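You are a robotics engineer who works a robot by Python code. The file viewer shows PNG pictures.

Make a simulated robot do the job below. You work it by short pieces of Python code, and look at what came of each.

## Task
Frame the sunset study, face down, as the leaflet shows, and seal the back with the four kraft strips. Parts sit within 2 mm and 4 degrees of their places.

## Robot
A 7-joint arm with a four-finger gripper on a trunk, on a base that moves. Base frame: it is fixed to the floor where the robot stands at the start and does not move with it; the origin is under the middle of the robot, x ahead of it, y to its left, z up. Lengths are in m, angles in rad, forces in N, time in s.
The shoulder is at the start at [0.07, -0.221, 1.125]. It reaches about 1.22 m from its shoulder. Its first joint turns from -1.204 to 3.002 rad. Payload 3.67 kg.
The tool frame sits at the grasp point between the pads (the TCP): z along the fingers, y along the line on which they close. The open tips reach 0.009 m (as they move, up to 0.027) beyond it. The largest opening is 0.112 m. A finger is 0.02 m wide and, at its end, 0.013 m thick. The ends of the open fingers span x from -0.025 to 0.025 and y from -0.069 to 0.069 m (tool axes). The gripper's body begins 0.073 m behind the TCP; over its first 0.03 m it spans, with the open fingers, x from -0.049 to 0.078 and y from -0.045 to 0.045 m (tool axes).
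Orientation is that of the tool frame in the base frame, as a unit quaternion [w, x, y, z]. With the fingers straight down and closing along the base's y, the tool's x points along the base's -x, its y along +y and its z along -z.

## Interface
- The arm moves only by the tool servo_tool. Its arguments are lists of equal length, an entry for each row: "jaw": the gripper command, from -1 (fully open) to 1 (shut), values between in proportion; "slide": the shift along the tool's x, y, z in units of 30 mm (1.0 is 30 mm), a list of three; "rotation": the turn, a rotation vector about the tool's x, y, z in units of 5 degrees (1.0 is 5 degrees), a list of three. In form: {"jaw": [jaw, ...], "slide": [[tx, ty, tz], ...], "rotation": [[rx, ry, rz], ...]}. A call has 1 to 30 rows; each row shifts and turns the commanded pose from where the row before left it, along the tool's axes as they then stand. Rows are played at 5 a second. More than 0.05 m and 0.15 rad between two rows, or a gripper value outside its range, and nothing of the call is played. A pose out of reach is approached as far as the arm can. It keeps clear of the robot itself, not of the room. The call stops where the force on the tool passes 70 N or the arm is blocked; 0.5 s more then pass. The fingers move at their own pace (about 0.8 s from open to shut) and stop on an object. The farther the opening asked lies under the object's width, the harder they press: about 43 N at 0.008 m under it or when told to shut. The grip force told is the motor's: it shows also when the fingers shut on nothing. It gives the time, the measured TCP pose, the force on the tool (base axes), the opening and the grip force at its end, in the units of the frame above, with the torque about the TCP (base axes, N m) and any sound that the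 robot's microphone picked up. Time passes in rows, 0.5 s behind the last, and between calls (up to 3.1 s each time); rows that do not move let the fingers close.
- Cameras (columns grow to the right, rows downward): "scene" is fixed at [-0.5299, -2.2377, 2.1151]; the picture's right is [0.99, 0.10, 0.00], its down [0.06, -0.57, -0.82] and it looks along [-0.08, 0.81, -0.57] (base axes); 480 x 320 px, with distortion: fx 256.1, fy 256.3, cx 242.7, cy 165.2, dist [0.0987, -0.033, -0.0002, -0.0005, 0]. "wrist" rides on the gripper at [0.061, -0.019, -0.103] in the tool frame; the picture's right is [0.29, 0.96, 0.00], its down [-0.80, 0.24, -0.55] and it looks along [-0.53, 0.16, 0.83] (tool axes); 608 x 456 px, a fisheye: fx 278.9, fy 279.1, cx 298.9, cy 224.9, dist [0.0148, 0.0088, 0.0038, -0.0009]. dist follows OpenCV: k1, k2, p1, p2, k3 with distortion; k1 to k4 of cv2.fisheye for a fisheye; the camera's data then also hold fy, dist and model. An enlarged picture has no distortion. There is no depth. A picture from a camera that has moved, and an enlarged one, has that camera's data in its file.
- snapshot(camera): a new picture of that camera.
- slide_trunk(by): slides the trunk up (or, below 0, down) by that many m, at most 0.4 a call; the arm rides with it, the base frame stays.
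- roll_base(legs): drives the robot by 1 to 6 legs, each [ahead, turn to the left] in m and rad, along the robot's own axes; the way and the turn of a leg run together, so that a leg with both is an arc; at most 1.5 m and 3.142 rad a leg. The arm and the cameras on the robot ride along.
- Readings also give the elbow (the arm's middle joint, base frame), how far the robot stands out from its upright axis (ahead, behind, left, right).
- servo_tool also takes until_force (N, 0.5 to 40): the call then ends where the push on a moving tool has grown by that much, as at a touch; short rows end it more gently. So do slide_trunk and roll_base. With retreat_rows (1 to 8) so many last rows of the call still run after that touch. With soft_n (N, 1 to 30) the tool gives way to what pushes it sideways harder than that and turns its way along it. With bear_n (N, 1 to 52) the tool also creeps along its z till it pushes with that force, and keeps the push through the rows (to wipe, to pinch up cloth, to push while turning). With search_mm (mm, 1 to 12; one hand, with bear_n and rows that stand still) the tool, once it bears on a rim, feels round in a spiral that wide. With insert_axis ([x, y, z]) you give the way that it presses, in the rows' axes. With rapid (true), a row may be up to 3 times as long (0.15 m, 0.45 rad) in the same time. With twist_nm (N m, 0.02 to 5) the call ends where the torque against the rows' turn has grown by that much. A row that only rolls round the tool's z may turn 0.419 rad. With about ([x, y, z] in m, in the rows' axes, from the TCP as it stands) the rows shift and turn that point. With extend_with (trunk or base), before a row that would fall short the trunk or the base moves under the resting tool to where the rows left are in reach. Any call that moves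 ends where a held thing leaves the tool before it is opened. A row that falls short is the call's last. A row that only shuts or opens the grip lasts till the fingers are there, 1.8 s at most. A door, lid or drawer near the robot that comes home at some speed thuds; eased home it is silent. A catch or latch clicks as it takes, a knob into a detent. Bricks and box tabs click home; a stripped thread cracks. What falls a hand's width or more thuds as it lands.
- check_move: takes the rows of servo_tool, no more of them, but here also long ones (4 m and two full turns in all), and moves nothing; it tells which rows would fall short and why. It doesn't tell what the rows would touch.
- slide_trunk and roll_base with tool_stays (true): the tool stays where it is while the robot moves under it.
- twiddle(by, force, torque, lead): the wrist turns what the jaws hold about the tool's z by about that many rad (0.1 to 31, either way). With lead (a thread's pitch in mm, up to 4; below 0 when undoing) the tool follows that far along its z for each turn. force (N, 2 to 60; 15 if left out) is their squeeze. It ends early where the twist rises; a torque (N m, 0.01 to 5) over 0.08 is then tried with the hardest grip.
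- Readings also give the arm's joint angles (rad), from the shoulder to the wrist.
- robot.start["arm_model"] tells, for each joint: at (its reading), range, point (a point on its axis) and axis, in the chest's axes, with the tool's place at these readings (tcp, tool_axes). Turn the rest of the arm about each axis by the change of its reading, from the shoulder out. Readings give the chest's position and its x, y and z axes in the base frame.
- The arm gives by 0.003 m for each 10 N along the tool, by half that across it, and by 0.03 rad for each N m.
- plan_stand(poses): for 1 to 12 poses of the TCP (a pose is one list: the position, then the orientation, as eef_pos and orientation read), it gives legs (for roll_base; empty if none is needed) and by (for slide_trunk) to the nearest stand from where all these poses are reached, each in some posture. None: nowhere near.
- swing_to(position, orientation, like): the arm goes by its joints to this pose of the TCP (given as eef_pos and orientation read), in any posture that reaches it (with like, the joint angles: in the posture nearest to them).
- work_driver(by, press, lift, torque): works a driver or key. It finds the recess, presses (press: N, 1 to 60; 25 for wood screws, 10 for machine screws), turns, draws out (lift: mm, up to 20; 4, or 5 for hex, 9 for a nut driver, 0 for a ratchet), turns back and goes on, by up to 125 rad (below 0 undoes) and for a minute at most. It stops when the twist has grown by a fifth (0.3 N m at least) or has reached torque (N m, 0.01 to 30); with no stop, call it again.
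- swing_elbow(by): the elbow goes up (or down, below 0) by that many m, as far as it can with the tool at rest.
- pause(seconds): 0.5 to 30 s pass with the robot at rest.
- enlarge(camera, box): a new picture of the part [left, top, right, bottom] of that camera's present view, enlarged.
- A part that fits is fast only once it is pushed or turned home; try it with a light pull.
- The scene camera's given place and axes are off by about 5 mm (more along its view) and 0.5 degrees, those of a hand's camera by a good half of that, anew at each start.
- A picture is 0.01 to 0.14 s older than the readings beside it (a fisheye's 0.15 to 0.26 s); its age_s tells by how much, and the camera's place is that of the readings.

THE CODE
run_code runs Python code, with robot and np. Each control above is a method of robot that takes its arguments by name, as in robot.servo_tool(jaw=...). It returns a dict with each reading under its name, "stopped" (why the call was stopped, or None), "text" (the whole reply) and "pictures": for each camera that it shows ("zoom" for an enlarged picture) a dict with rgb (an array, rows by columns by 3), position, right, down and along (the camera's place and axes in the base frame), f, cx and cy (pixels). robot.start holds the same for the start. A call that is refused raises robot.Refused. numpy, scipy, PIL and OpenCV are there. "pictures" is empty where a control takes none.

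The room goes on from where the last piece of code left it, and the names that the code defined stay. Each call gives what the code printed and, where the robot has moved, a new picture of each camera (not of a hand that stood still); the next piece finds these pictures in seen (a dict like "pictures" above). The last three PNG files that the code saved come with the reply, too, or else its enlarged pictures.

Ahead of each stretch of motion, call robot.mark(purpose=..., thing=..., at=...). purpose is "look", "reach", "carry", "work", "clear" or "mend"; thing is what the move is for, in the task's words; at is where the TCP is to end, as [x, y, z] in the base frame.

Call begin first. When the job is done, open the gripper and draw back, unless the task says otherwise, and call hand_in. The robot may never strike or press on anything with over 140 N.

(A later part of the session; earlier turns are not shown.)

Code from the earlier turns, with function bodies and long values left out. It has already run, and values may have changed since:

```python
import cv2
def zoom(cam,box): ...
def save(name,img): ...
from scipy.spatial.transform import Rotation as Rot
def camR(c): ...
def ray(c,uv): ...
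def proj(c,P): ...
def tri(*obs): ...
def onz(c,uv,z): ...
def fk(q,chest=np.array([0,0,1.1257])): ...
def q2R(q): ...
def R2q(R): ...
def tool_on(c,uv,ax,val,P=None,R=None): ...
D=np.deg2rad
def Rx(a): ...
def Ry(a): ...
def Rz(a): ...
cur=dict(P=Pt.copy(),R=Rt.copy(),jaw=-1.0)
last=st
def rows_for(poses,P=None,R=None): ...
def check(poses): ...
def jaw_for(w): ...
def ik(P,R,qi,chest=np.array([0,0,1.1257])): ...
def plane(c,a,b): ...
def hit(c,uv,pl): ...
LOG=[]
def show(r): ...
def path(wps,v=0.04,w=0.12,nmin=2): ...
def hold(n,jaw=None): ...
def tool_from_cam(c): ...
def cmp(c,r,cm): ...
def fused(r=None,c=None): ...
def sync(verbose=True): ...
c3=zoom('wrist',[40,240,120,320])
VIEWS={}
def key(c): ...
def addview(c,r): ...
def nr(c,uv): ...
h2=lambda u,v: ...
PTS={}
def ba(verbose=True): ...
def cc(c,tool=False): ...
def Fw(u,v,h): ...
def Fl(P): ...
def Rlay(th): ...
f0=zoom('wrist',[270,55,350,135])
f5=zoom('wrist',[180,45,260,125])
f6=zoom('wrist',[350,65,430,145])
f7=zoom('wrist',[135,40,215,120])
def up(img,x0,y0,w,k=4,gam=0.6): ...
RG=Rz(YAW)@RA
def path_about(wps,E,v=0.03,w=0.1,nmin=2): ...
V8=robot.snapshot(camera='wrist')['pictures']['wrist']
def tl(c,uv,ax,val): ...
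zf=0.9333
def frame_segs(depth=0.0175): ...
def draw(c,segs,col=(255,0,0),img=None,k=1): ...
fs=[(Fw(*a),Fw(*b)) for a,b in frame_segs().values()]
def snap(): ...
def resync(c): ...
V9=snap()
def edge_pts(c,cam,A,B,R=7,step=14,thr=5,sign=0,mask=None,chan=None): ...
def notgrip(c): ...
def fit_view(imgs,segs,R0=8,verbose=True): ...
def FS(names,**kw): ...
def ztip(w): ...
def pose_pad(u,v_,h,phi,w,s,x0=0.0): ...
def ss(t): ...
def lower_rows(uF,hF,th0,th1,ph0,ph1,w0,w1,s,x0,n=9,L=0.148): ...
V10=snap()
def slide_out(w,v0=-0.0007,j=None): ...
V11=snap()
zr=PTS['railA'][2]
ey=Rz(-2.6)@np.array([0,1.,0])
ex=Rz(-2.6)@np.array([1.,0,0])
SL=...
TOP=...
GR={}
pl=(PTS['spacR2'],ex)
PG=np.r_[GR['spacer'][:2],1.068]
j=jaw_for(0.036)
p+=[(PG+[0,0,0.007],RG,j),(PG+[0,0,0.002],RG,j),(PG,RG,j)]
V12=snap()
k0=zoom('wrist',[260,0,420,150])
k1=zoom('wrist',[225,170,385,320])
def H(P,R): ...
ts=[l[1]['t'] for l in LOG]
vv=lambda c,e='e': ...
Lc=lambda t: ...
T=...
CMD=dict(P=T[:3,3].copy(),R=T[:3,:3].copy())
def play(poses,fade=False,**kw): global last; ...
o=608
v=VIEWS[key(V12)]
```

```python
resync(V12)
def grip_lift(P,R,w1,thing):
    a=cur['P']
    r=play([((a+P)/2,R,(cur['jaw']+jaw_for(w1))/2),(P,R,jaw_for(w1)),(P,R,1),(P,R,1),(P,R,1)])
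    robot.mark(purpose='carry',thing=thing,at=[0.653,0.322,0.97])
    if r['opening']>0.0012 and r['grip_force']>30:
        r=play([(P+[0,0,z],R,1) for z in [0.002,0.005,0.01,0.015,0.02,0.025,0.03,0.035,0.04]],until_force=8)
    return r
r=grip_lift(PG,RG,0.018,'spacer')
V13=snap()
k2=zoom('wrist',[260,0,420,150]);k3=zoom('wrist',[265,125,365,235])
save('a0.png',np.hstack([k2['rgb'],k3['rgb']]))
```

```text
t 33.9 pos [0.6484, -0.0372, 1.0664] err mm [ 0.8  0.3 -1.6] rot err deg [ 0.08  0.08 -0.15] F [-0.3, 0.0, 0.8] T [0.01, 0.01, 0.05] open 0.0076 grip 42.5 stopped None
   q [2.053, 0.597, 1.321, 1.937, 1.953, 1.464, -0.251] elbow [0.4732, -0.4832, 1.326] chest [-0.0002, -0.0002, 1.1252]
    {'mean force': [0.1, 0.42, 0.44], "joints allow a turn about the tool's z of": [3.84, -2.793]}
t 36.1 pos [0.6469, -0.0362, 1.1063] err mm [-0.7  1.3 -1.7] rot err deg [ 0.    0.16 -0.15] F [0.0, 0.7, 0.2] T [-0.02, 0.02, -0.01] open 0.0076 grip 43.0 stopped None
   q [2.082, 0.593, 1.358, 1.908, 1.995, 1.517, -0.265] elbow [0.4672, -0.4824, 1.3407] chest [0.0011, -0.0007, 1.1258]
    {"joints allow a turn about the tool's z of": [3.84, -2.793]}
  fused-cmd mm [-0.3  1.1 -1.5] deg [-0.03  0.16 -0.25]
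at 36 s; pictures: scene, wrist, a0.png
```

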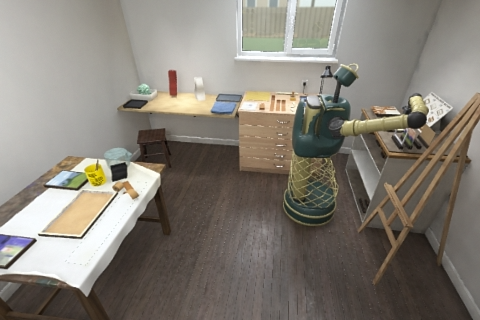

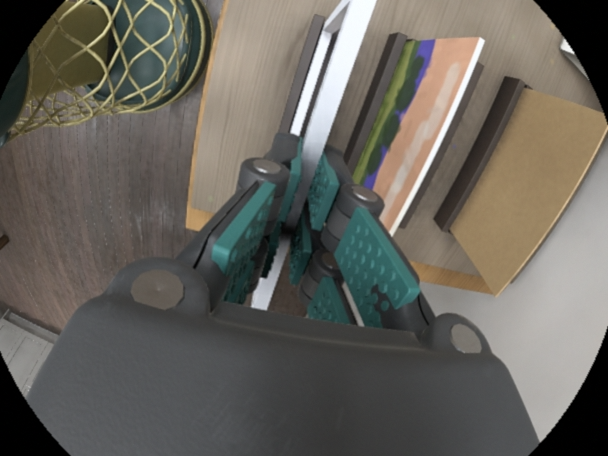

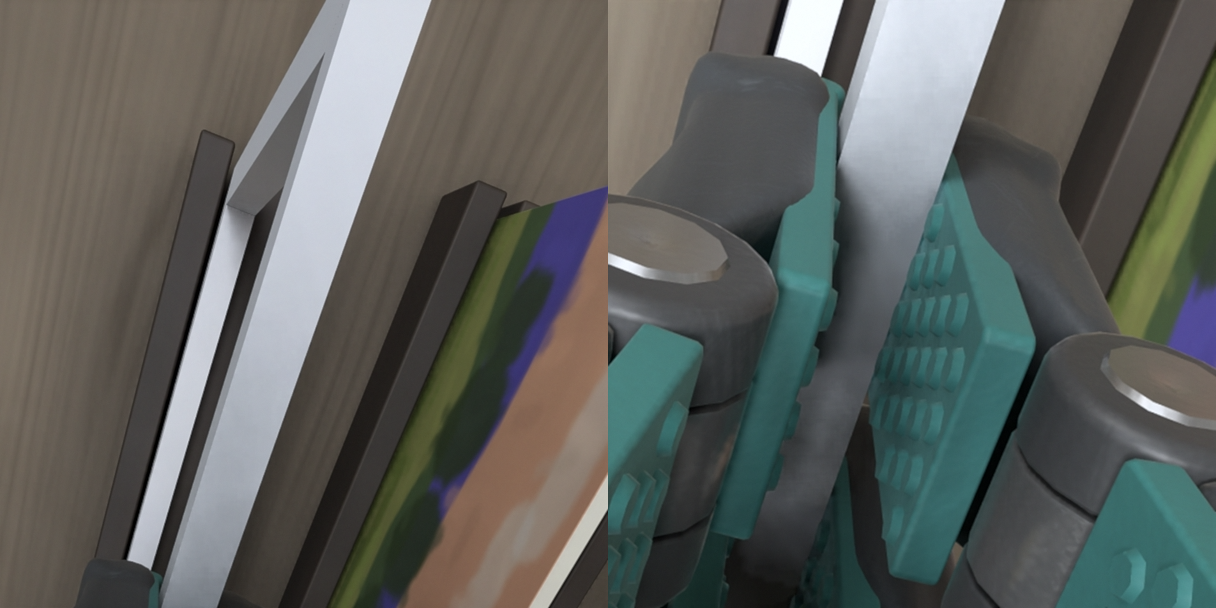

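```python
Es=np.array([0,-0.005,0.1545])
E0=cur['P']+cur['R']@Es;print(E0)
p1=path_about([(E0+[0.002,0.04,0.015],RG,1),([0.662,0.19,0.975],Rlay(86),1),(Fw(0.025,-0.025,0.036),Rlay(60),1),(Fw(0.063,0,0.014),Rlay(30),1)],Es,v=0.032,w=0.095)
r=play(p1,fade=True);V14=snap()
def views_lay():
    a=[zoom('wrist',[275,0,375,80]),zoom('wrist',[240,80,340,180]),zoom('wrist',[110,0,320,100]),zoom('wrist',[115,180,225,280]),zoom('wrist',[330,0,520,190])]
    return a
L1=views_lay();v=fit_view(L1[:4],FS('outN wallN wallL lipL lipF lipR outL wallF'))
save('a0.png',np.vstack([np.hstack([draw(L1[0],fs),draw(L1[1],fs)]),np.hstack([draw(L1[2],fs),L1[4]['rgb']])]))
```

```text
[ 0.6426 -0.0373  0.9535]
t 40.6 pos [0.6452, 0.3236, 1.0285] err mm [-0.9  0.4 -0.4] rot err deg [-0.17  0.09  0.1 ] F [-0.4, 0.3, 0.8] T [0.02, 0.05, 0.01] open 0.0076 grip 42.9 stopped None
   q [2.274, -0.272, 1.087, 1.815, 1.171, 1.332, 0.672] elbow [0.4542, -0.0514, 1.4293] chest [0.0012, -0.0005, 1.1256]
    {"joints allow a turn about the tool's z of": [2.967, -0.349]}
  fused-cmd mm [-1.  -0.2 -0.4] deg [-0.13  0.17 -0.06]
  view fit d mm [-0.13  0.27 -0.73] deg [-0.12 -0.13 -0.03]
   {'outN': (77, -0.38), 'wallN': (72, 0.6), 'wallL': (54, -0.01), 'lipL': (19, 0.49), 'lipF': (81, -0.34), 'lipR': (28, -0.34), 'outL': (23, -0.03), 'wallF': (71, 0.58)}
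at 41 s; pictures: scene, wrist, a0.png
```

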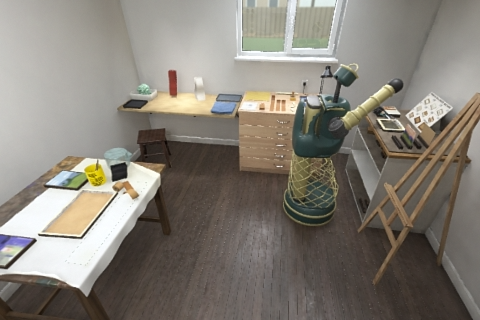

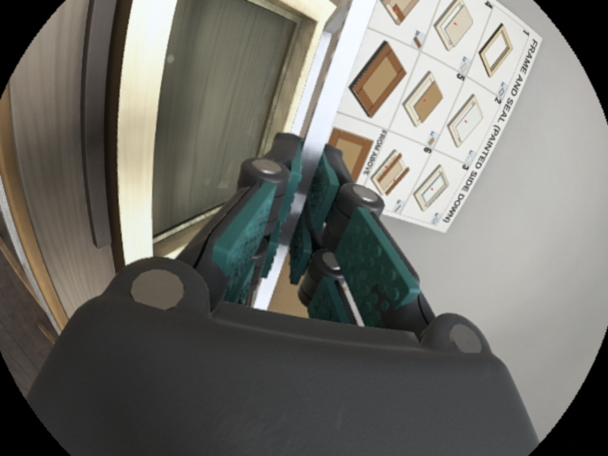

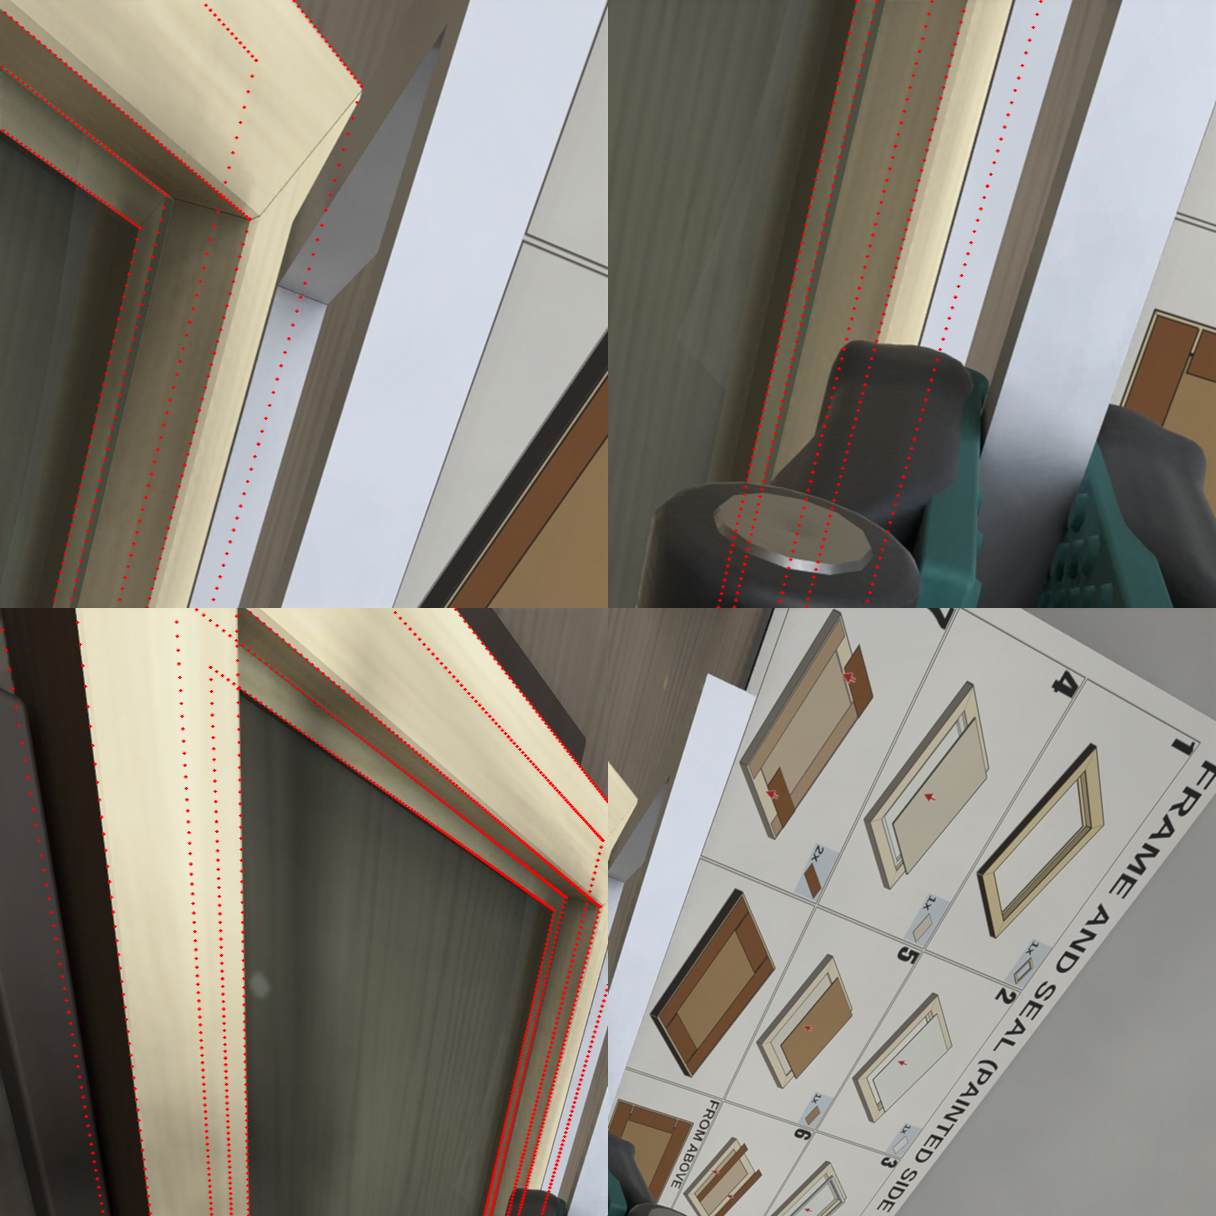

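```python
o=608;z0_=0.0066
def rep(d):
    for n,g in d.items(): print(n,g,Fl(v['Pe']+v['Re']@g))
rep(dict(NL=tl(L1[4],(707.5-o,673-o),2,z0_),NLu=tl(L1[4],(756-o,696-o),2,z0_),FL=tl(L1[0],(294,219),2,z0_+0.148),FLin=tl(L1[0],(278,285),2,z0_+0.139),FLin_u=tl(L1[0],(327,304),2,z0_+0.139),F2=tl(L1[1],(918-o,343),2,z0_+0.148)))
save('a0.png',up(L1[0]['rgb'],220,170,150,5,0.8))
```

```text
NL [ 0.0995 -0.0044  0.0066] [-0.0658  0.0995  0.0869]
NLu [0.0995 0.0037 0.0066] [-0.0617  0.0995  0.094 ]
FL [ 0.0999 -0.0038  0.1546] [0.0626 0.0993 0.0134]
FLin [ 0.0905 -0.004   0.1456] [0.0548 0.09   0.0178]
FLin_u [0.0906 0.0041 0.1456] [0.0588 0.0901 0.0248]
F2 [-0.0072 -0.0038  0.1546] [ 0.0625 -0.0077  0.0139]
at 41 s; pictures: a0.png
```

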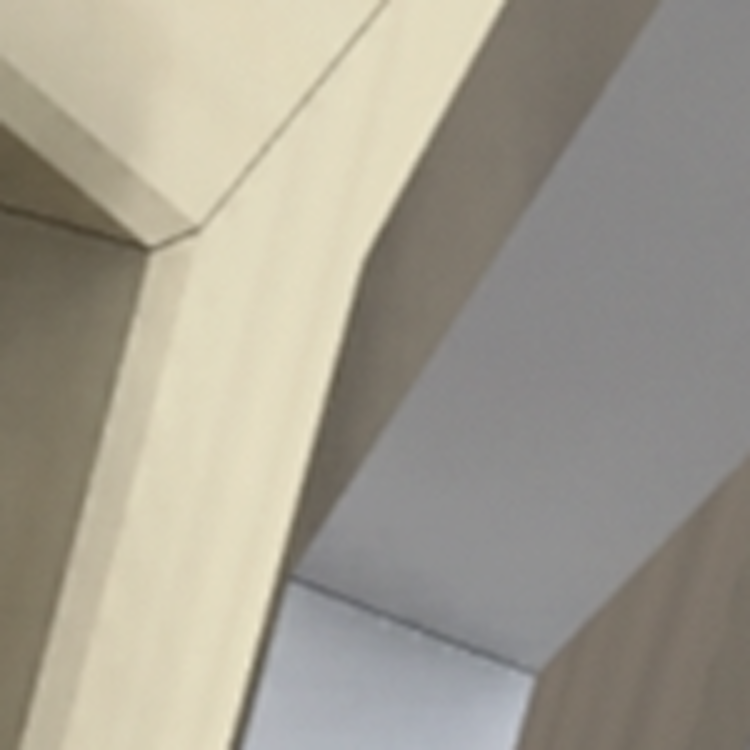

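```python
def lay(E,t,hF,s,w1,Nh=0.022,n=9):
    u0=0.074-t*0.5
    Rl=Rlay(30)
    r=play(path_about([(Fw(u0-0.003,0,0.003),Rl,1),(Fw(u0-0.0006,0,hF+0.0003),Rl,1)],E,v=0.0045),until_force=3)
    return r
def lid(E,t,hF,s,w1,Nh=0.022,n=9,du=0.0):
    w0=t+0.011;L=0.148
    p=hold(2,jaw_for(w0))
    th0=30-np.rad2deg((E[1]+t/2)/0.128)-2.4;th1=np.rad2deg(np.arcsin((Nh-hF)/L))
    for i in range(1,n+1):
        x=ss(i/n);th=th0+(th1-th0)*x;ph=30+20*x;w=w0+(w1-w0)*min(1,i/(n-1))
        uF=0.0742+du-t*np.sin(D(th))
        p.append(pose_pad(uF-L*np.cos(D(th)),0,hF+L*np.sin(D(th)),ph,w,s,E[0]))
    return play(p)
def look_lid():
    c=snap();j0=zoom('wrist',[200,0,480,170]);s_=zoom('scene',[365,100,415,138])
    save('a2.png',cv2.resize(s_['rgb'],None,fx=2,fy=2,interpolation=cv2.INTER_CUBIC));save('a0.png',cv2.resize(j0['rgb'],None,fx=2,fy=2,interpolation=cv2.INTER_CUBIC));return c,j0
resync(V14)
Es=np.array([0.0008,-0.0038,0.1546])
r=lay(Es,0.008,-0.0153,0.0195,0.036)
if not r['stopped']:
    V15=snap();L2=views_lay();v=fit_view(L2[:4],FS('outN wallN wallL lipL lipF'))
    g=dict(FL=tl(L2[0],(294,219),2,0.1546),E=Es);rep(g)
    save('a1.png',np.hstack([L1[0]['rgb'],L2[0]['rgb']]))
```

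```text
t 42.7 pos [0.6524, 0.3229, 0.9987] err mm [ 0.6  0.8 -0.2] rot err deg [ 0.2  -0.21 -0.06] F [0.2, -0.4, -0.7] T [0.03, 0.05, 0.02] open 0.0076 grip 42.6 stopped None
   q [2.187, -0.265, 1.087, 1.805, 1.093, 1.381, 0.684] elbow [0.485, -0.0529, 1.394] chest [0.0005, -0.0013, 1.1249]
    {"joints allow a turn about the tool's z of": [3.142, -0.524]}
  fused-cmd mm [0.2 0.9 1. ] deg [ 0.26 -0.19 -0.16]
  view fit d mm [ 1.08  0.5  -1.6 ] deg [ 0.06 -0.01 -0.01]
   {'outN': (73, -0.0), 'wallN': (72, 0.03), 'wallL': (44, -0.03), 'lipL': (27, 0.14)}
FL [ 0.0999 -0.0038  0.1546] [ 0.0712  0.1006 -0.0146]
E [ 0.0008 -0.0038  0.1546] [ 0.0709  0.0015 -0.0152]
at 43 s; pictures: scene, wrist, a1.png
```

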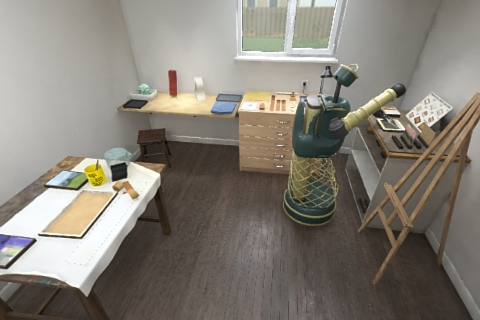

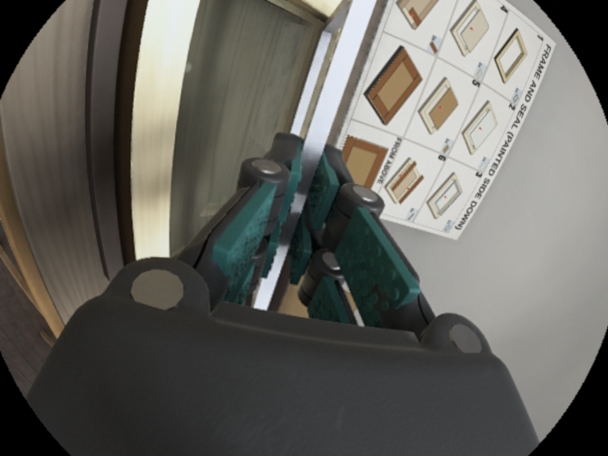

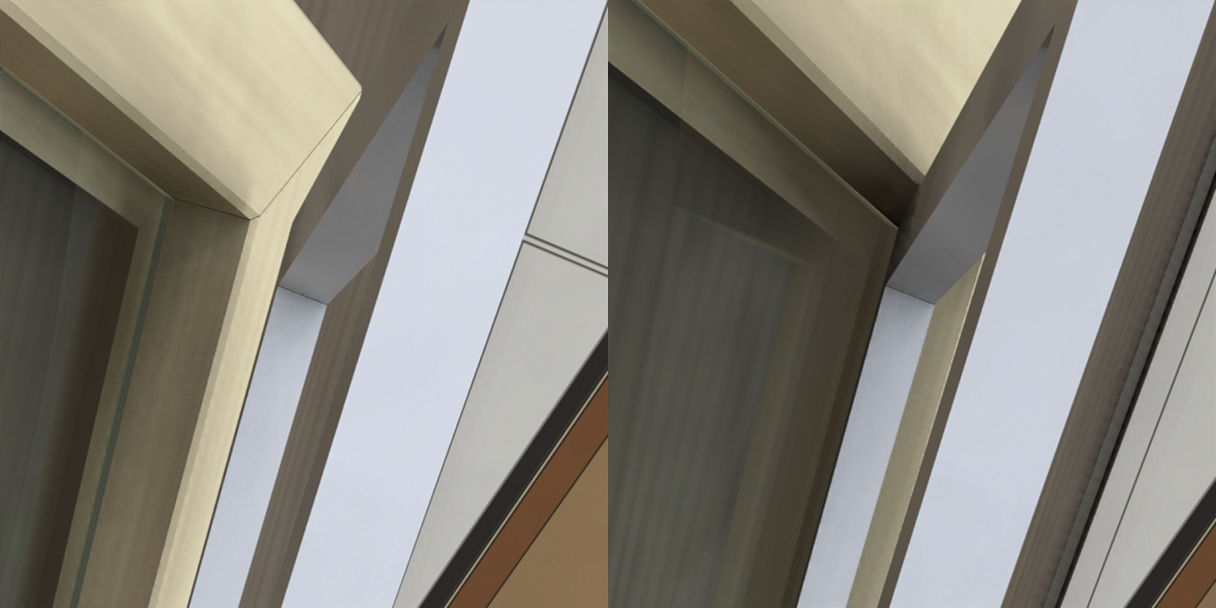

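```python
resync(V15)
r=lid(Es,0.008,-0.0153,0.0195,0.036,du=-0.0003)
V16,j0=look_lid()
```

```text
t 45.8 pos [0.6516, 0.3205, 0.9736] err mm [-0.4 -1.6  1. ] rot err deg [-0.03  0.06  0.21] F [-0.5, 1.1, 0.1] T [0.03, 0.0, -0.01] open 0.0367 grip 0.1 stopped None
   q [2.091, -0.171, 1.168, 1.737, 1.337, 1.267, 0.443] elbow [0.5169, -0.0983, 1.3638] chest [0.0005, -0.0012, 1.1249]
    {"joints allow a turn about the tool's z of": [2.967, -3.316]}
  fused-cmd mm [-0.9 -1.   0.4] deg [-0.06  0.04  0.14]
at 46 s; pictures: scene, wrist, a2.png, a0.png
```

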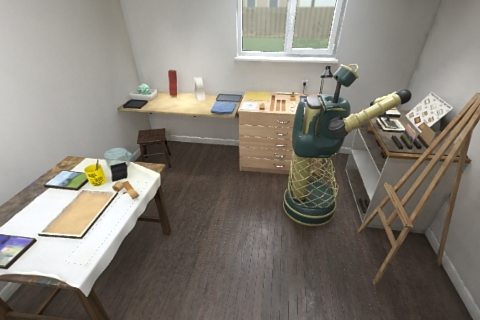

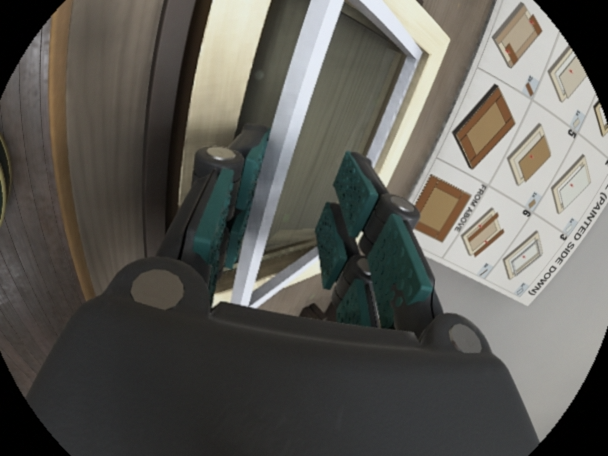

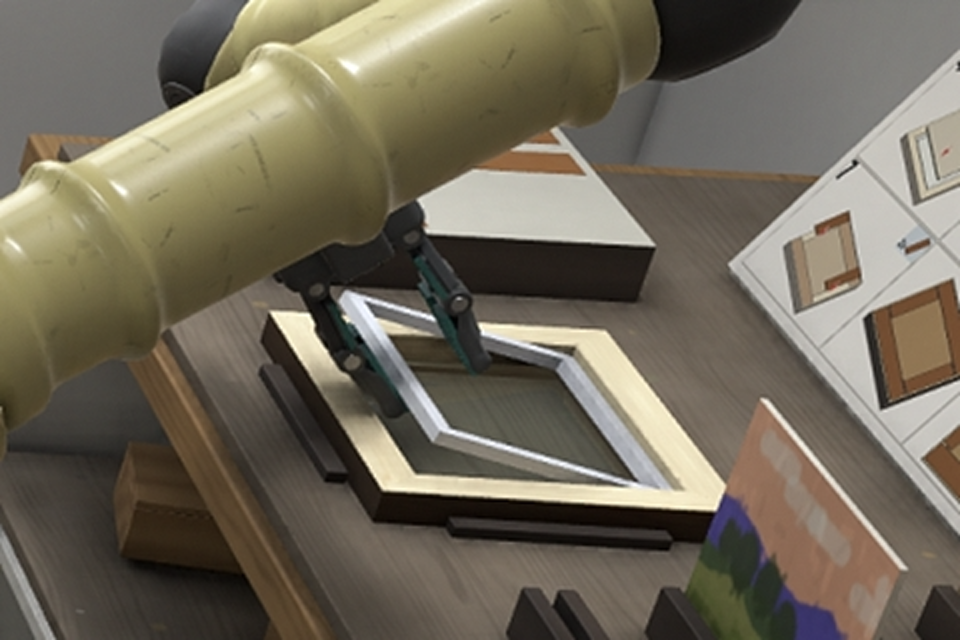

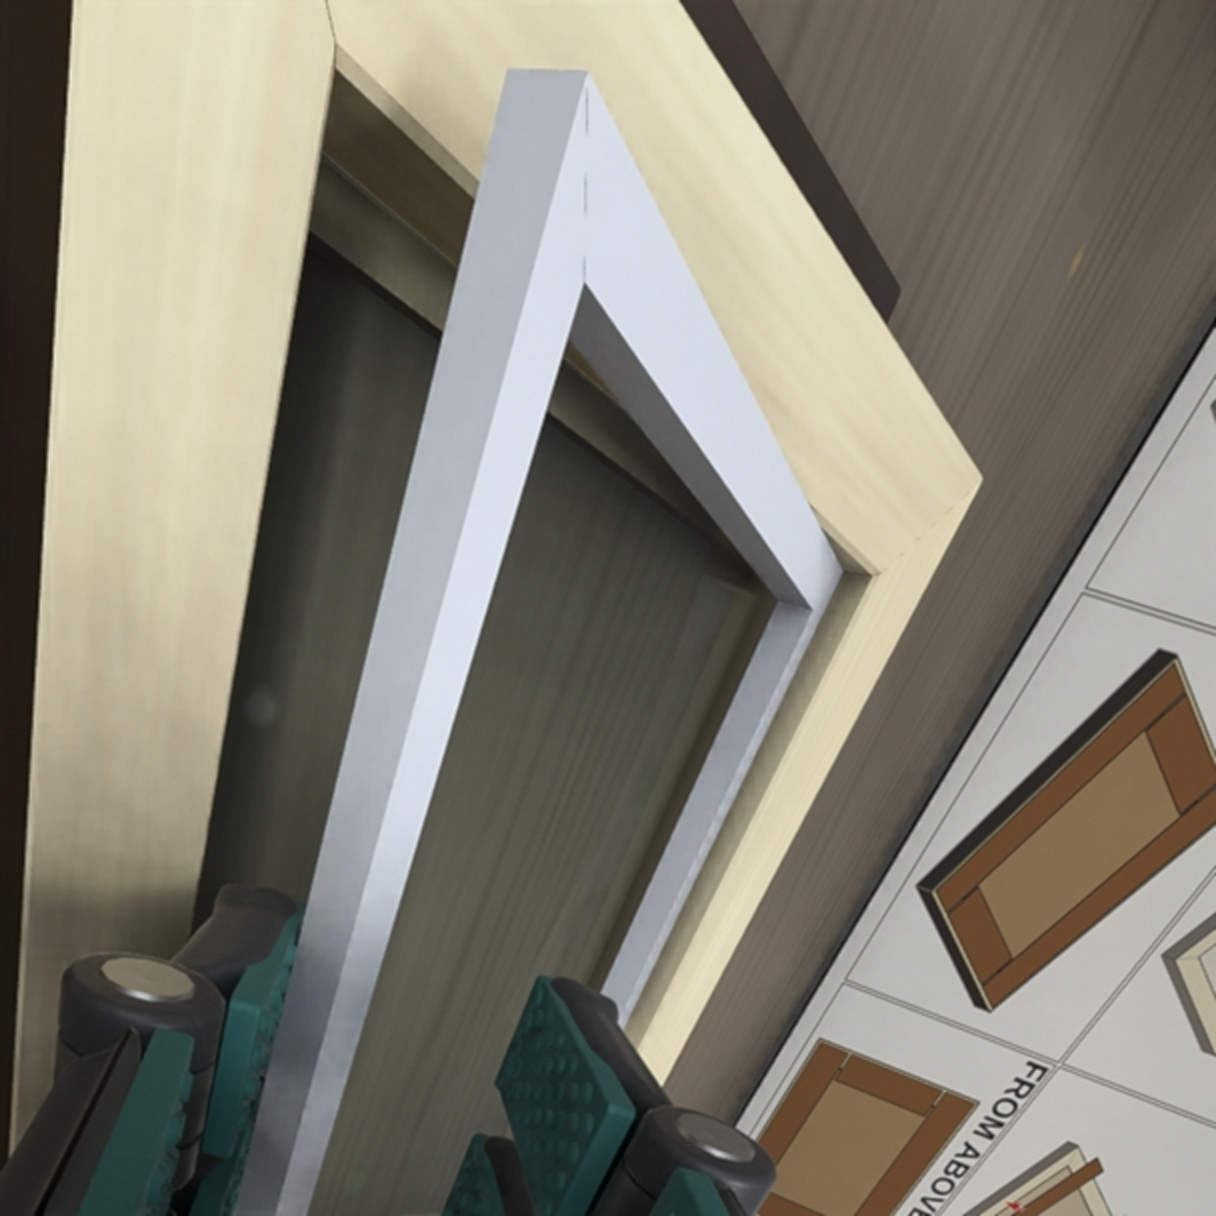

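```python
def finish(c,j0,thing,names='outN wallN wallL wallF outF outL'):
    v=fit_view([j0],FS(names));resync(c);w=last['opening']
    T=Fl(v['Pe']+v['Re']@np.array([0,-w/2,ztip(w)]));print('tip',T)
    robot.mark(purpose='clear',thing=thing,at=[float(x) for x in pose_pad(-0.081,0,0.012,60,w,0)[0]])
    r=play(slide_out(w,(T[1]-0.0008)/2))
    c=snap();j1=zoom('wrist',[220,0,500,170])
    s_=zoom('scene',[365,100,415,138]);save('a2.png',cv2.resize(s_['rgb'],None,fx=2,fy=2,interpolation=cv2.INTER_CUBIC));save('a0.png',cv2.resize(j1['rgb'],None,fx=2,fy=2,interpolation=cv2.INTER_CUBIC))
    return c,j1
V17,j1=finish(V16,j0,'spacer')
```

```text
view fit d mm [ 0.48 -0.86 -0.35] deg [-0.07 -0.05 -0.03]
   {'outN': (37, -0.05), 'wallN': (9, 0.49), 'wallL': (10, -0.07), 'wallF': (17, -0.42), 'outF': (23, 0.15), 'outL': (19, -0.1)}
tip [-0.0594 -0.0027  0.0069]
t 47.9 pos [0.6352, 0.3234, 0.9778] err mm [-0.6  1.5  0.5] rot err deg [-0.14 -0.17  0.08] F [-0.3, -0.2, 0.5] T [-0.02, 0.01, 0.02] open 0.0367 grip 0.1 stopped None
   q [2.056, -0.136, 1.232, 1.702, 1.492, 1.271, 0.323] elbow [0.5265, -0.1185, 1.3542] chest [0.0005, -0.0013, 1.1249]
    {"joints allow a turn about the tool's z of": [2.618, -3.316]}
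  fused-cmd mm [-0.3  1.4  0.9] deg [-0.21 -0.05  0.07]
at 48 s; pictures: scene, wrist, a2.png, a0.png
```

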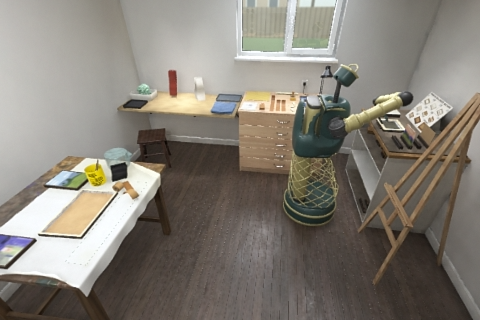

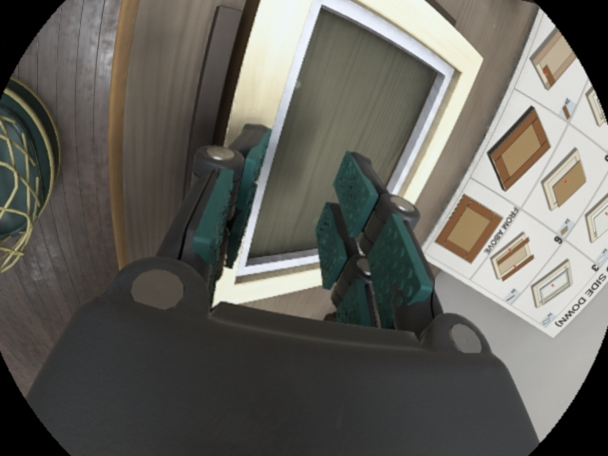

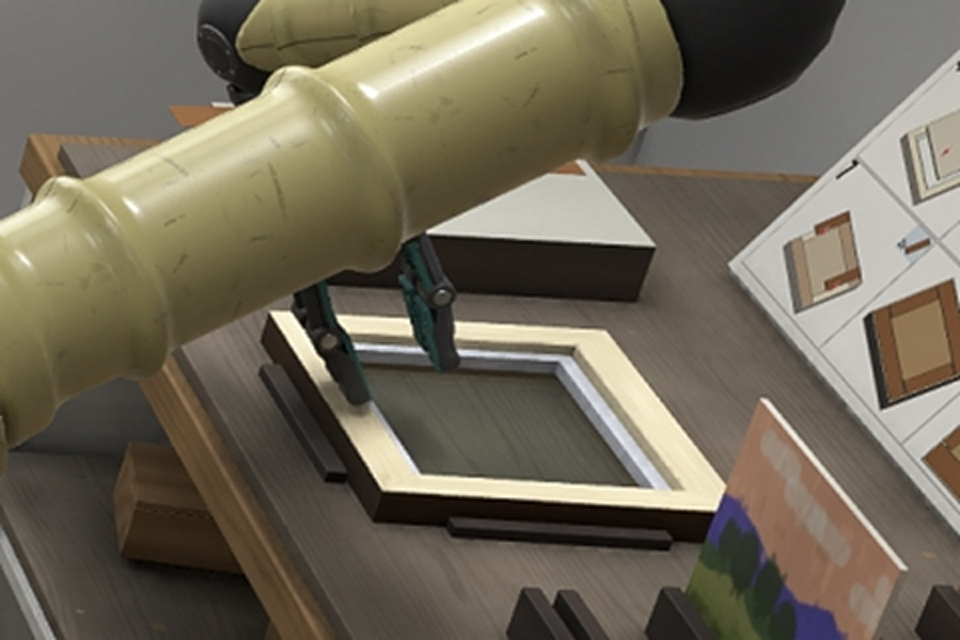

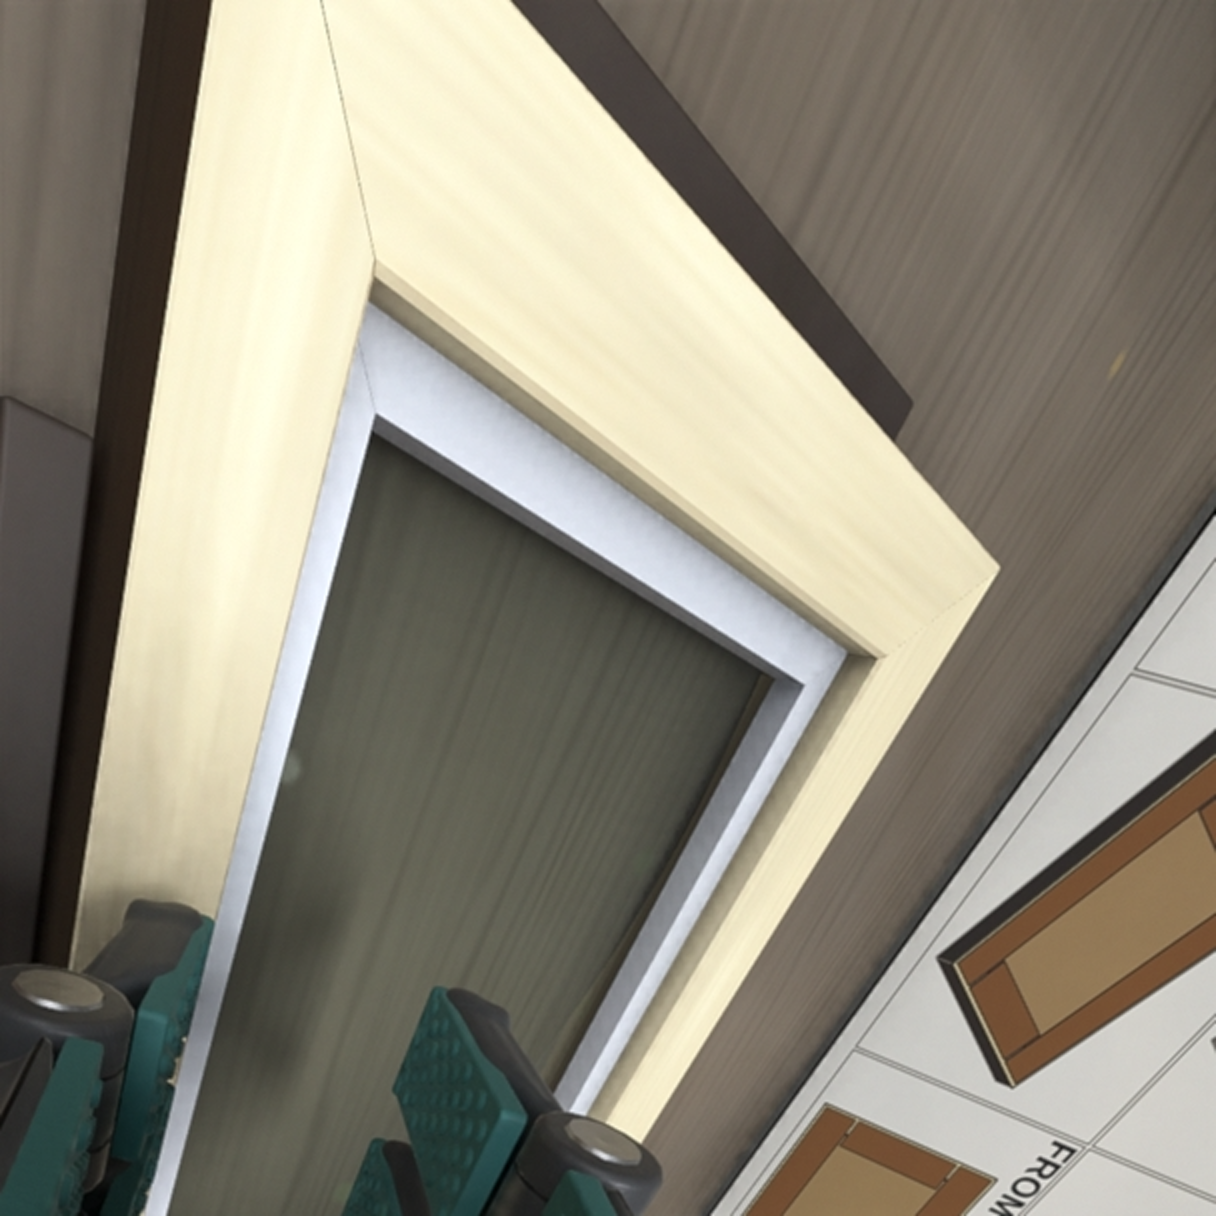

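```python
v=fit_view([j1],FS('outN wallN wallL wallF outF outL'))
nl,fl=[Fl(onz(cc(j1),h2(*uv),zf-0.0073)) for uv in [(376,413),(803,684)]];print(nl,fl)
def reach_sheet(k,thing,z=1.067,w=0.032):
    PG=np.r_[GR[k][:2],z]
    robot.mark(purpose='reach',thing=thing,at=PG.tolist())
    j=jaw_for(w);x0=cur['P'][0]
    p=path([([x0+(PG[0]-x0)*0.2,0.27,1.05],Rlay(72),j),([x0+(PG[0]-x0)*0.72,PG[1]+0.15,1.118],Rlay(88),j),(PG+[0,0.012,0.042],RG,j),(PG+[0,0,0.015],RG,j)],v=0.035,w=0.1)
    p+=[(PG+[0,0,0.007],RG,j),(PG+[0,0,0.002],RG,j),(PG,RG,j)]
    r=play(p,fade=True);c=snap()
    k0=zoom('wrist',[260,0,420,150]);k1=zoom('wrist',[225,170,385,320])
    save('a0.png',np.hstack([k0['rgb'],k1['rgb']]));return PG,c,k0,k1
if abs(fl[0]-nl[0]-0.13)<0.003:
    PG,V18,k0,k1=reach_sheet('study','sunset study')
```

```text
view fit d mm [-0.04 -1.35 -0.12] deg [-0.05  0.24  0.08]
   {'outN': (35, 0.32), 'wallN': (22, -1.16), 'wallL': (22, 0.26), 'wallF': (19, -0.07), 'outF': (23, 0.25), 'outL': (26, -0.26)}
[-0.0655  0.0906 -0.0073] [ 0.0631  0.0906 -0.0073]
t 51.6 pos [0.7228, -0.0292, 1.0658] err mm [ 0.1  0.1 -1.2] rot err deg [-0.17 -0.16  0.17] F [0.7, -0.7, 0.4] T [0.04, 0.02, 0.01] open 0.0326 grip 0.1 stopped None
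   q [1.99, 0.531, 1.342, 1.745, 1.92, 1.506, -0.367] elbow [0.4998, -0.4531, 1.3089] chest [0.0005, -0.0013, 1.124]
    {"joints allow a turn about the tool's z of": [4.014, -2.618]}
  fused-cmd mm [ 0.5  0.8 -1.5] deg [-0.18 -0.12  0.05]
at 52 s; pictures: scene, wrist, a0.png
```

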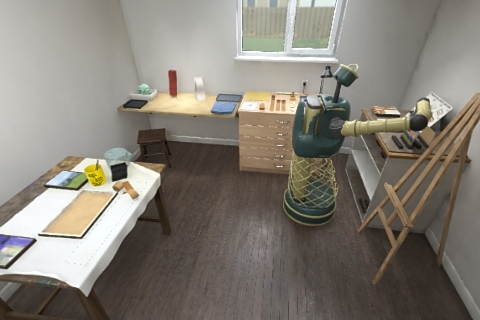

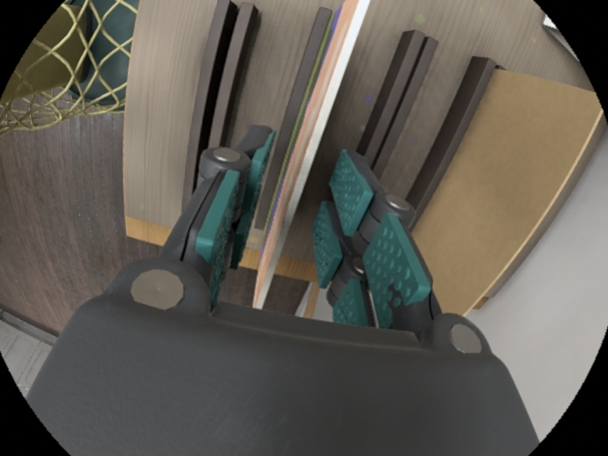

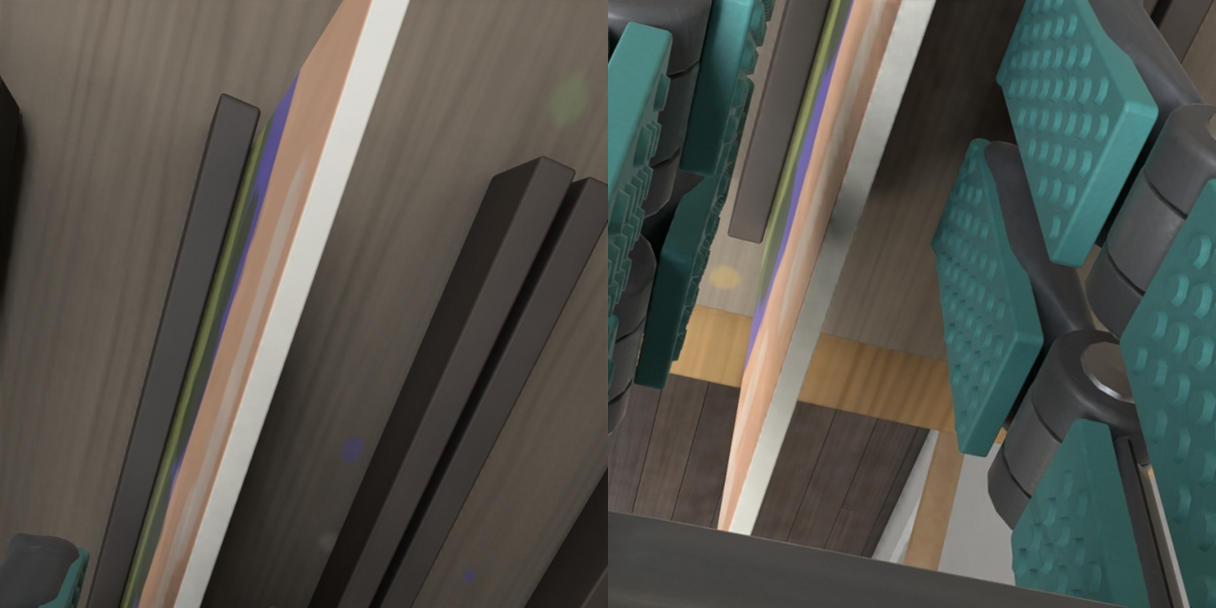

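```python
o=608;v=VIEWS[key(V18)]
ys=[tl(c,uv,2,v['P'][2]-1.060) for c,uv in [(k0,(390,0)),(k0,(193,606)),(k1,(740-o,532))]];print(ys)
resync(V18)
P=cur['P']+cur['R']@np.array([0,np.mean([y[1] for y in ys]),0]);P[1]=PG[1];P[2]=1.0665
r=grip_lift(P,RG,0.013,'sunset study')
def carry_sheet(E,wps):
    E0=cur['P']+cur['R']@E;print(E0)
    p1=path_about([(E0+[0.002,0.04,0.015],RG,1)]+wps+[(Fw(0.066,0,0.011),Rlay(30),1)],E,v=0.032,w=0.095)
    r=play(p1,fade=True);c=snap();L=views_lay()
    v=fit_view(L[:4],FS('outN wallN wallL outL wallF'))
    save('a0.png',np.vstack([np.hstack([draw(L[0],fs2),draw(L[1],fs2)]),np.hstack([draw(L[2],fs2),L[4]['rgb']])]));return c,L,v
fs2=list(FS('outN outF outL outR wallN wallF wallL wallR').values())
if not r['stopped'] and r['opening']>0.002:
    Ep=np.array([0,-0.003,0.154])
    V19,L1,v=carry_sheet(Ep,[([0.738,0.17,0.975],Rlay(85),1),(Fw(0.055,-0.03,0.034),Rlay(60),1)])
```

```text
[array([ 0.0932, -0.0005,  0.0055]), array([0.0271, 0.0002, 0.0055]), array([-0.076 , -0.0011,  0.0055])]
t 53.0 pos [0.7212, -0.0305, 1.0669] err mm [-1.5 -1.2  0.4] rot err deg [0.34 0.48 0.09] F [-0.3, 0.4, -0.4] T [0.01, 0.01, -0.04] open 0.0041 grip 40.2 stopped None
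   q [1.988, 0.536, 1.346, 1.742, 1.93, 1.508, -0.372] elbow [0.4981, -0.4547, 1.3041] chest [0.0006, -0.0013, 1.124]
    {'mean force': [-0.07, -0.1, 0.41], "joints allow a turn about the tool's z of": [4.014, -2.618]}
t 55.2 pos [0.7243, -0.0293, 1.108] err mm [1.6 0.  1.5] rot err deg [0.34 0.48 0.09] F [0.2, -0.1, -0.9] T [-0.01, 0.03, -0.02] open 0.0041 grip 40.3 stopped None
   q [2.021, 0.529, 1.377, 1.71, 1.967, 1.559, -0.387] elbow [0.4922, -0.4537, 1.3196] chest [-0.001, -0.001, 1.1239]
    {"joints allow a turn about the tool's z of": [4.014, -2.618]}
[ 0.7197 -0.0292  0.9525]
t 59.4 pos [0.6469, 0.3252, 1.0222] err mm [-1.6  2.1 -1.7] rot err deg [-0.03  0.09  0.18] F [-0.1, 0.8, -1.0] T [-0.01, 0.03, 0.0] open 0.0041 grip 40.8 stopped None
   q [2.224, -0.255, 1.112, 1.812, 1.131, 1.375, 0.656] elbow [0.4736, -0.0594, 1.4127] chest [-0.0011, -0.0006, 1.1242]
    {"joints allow a turn about the tool's z of": [2.967, -0.698]}
  fused-cmd mm [-1.8  2.3 -0.8] deg [0.01 0.18 0.12]
  view fit d mm [-0.22 -1.08 -0.15] deg [ 0.04  0.06 -0.03]
   {'outN': (77, 0.18), 'wallN': (71, -0.15), 'wallL': (32, 0.15), 'outL': (24, -0.06), 'wallF': (67, 0.18)}
at 59 s; pictures: scene, wrist, a0.png
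```

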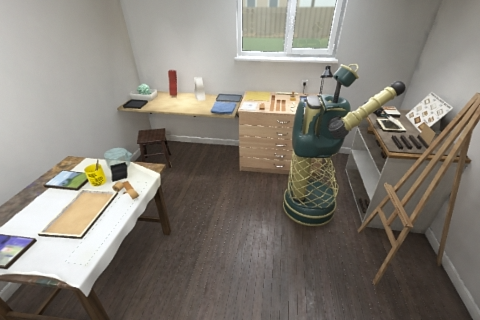

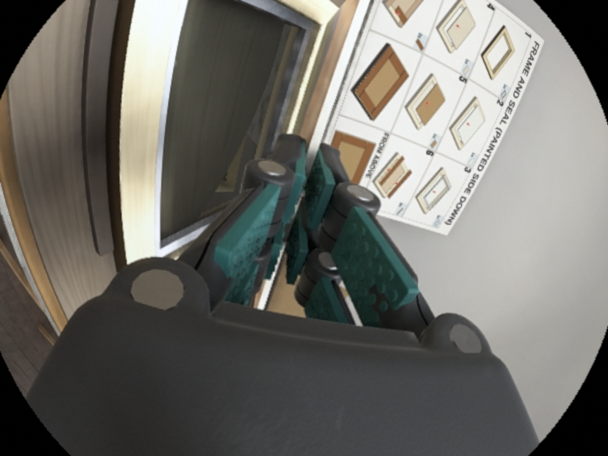

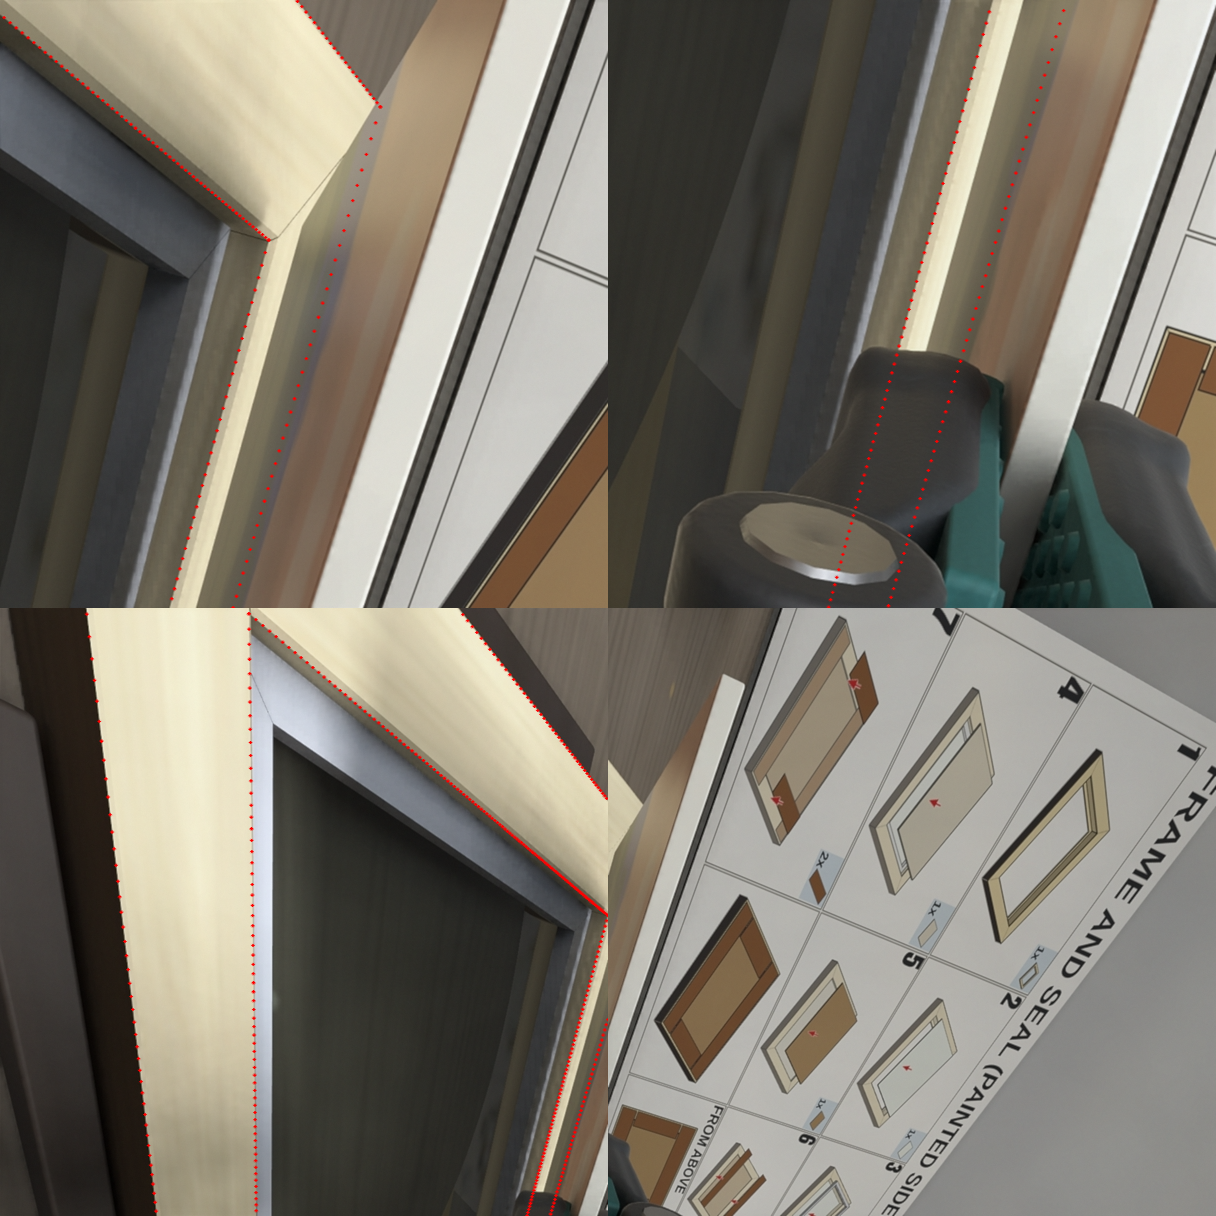

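```python
o=608;z0_=0.0066
rep(dict(NL=tl(L1[4],(724-o,674-o),2,z0_),NLu=tl(L1[4],(746-o,684-o),2,z0_),FL=tl(L1[0],(299,224),2,z0_+0.148),F2=tl(L1[1],(923-o,351),2,z0_+0.148)))
save('a0.png',up(L1[0]['rgb'],220,170,150,5,1.2))
print('spacer FL inner',Fl(tri((cc(L1[0]),(188,278)),(cc(j1),h2(803,684)))[0]),'NL inner',Fl(tri((cc(L1[2]),(273,723-o)),(cc(j1),h2(376,413)))[0]))
```

```text
NL [ 0.1001 -0.002   0.0066] [-0.0634  0.1013  0.0847]
NLu [0.1002 0.0017 0.0066] [-0.0616  0.1013  0.0879]
FL [ 0.0995 -0.0029  0.1546] [0.064  0.101  0.0094]
F2 [-0.0083 -0.0026  0.1546] [ 0.0643 -0.0068  0.0096]
spacer FL inner [ 0.0587  0.09   -0.0045] NL inner [-0.0645  0.0911 -0.009 ]
at 59 s; pictures: a0.png
```

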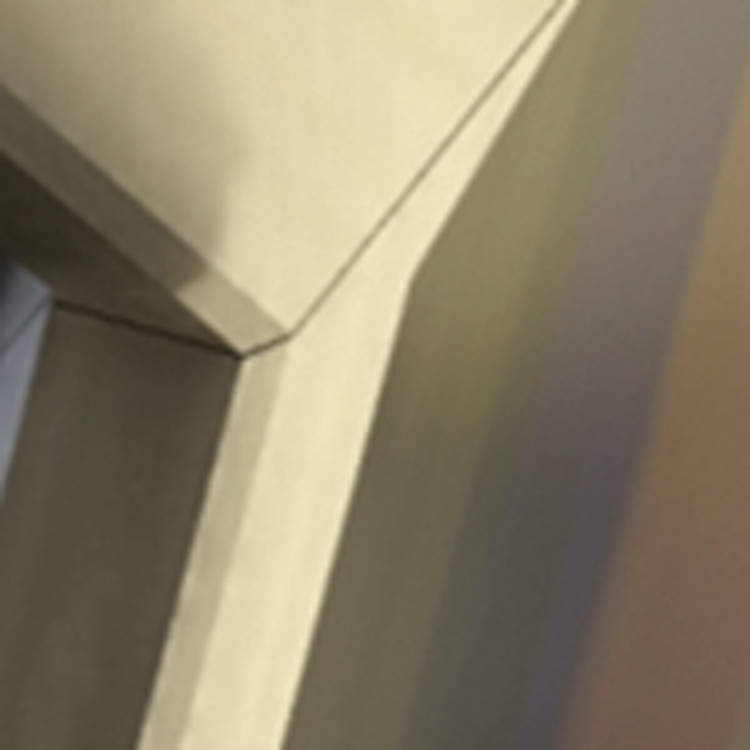

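```python
g=tl(L1[0],(302.2,224.8),2,0.1546);rep(dict(FL=g))
Ep=np.array([g[0]-0.099,-0.0025,0.1546])
resync(V19)
r=lay(Ep,0.004,-0.0073,0.019,0.032)
V20=snap();L2=views_lay();v=fit_view(L2[:4],FS('outN wallN wallL outL'))
rep(dict(FL=g,E=Ep))
save('a1.png',np.hstack([L1[0]['rgb'],L2[0]['rgb']]))
```

```text
FL [ 0.0996 -0.0024  0.1546] [0.0642 0.101  0.0098]
t 60.8 pos [0.6528, 0.3215, 1.0068] err mm [-0.3 -0.8  1. ] rot err deg [ 0.14 -0.46  0.19] F [0.0, 0.3, -1.5] T [-0.02, 0.04, -0.02] open 0.0041 grip 40.5 stopped None
   q [2.206, -0.262, 1.087, 1.81, 1.103, 1.368, 0.677] elbow [0.4778, -0.0539, 1.4054] chest [-0.001, -0.0007, 1.1242]
    {"joints allow a turn about the tool's z of": [3.142, -0.524]}
  fused-cmd mm [-0.6 -0.2  1.7] deg [ 0.08 -0.31  0.13]
  view fit d mm [0.51 0.32 1.29] deg [ 0.03 -0.01 -0.13]
   {'outN': (3, 1.48), 'wallN': (18, -0.28), 'wallL': (26, 0.16), 'outL': (14, -0.3)}
FL [ 0.0996 -0.0024  0.1546] [ 0.0718  0.0993 -0.003 ]
E [ 0.0006 -0.0025  0.1546] [ 0.0717  0.0003 -0.0033]
at 61 s; pictures: scene, wrist, a1.png
```

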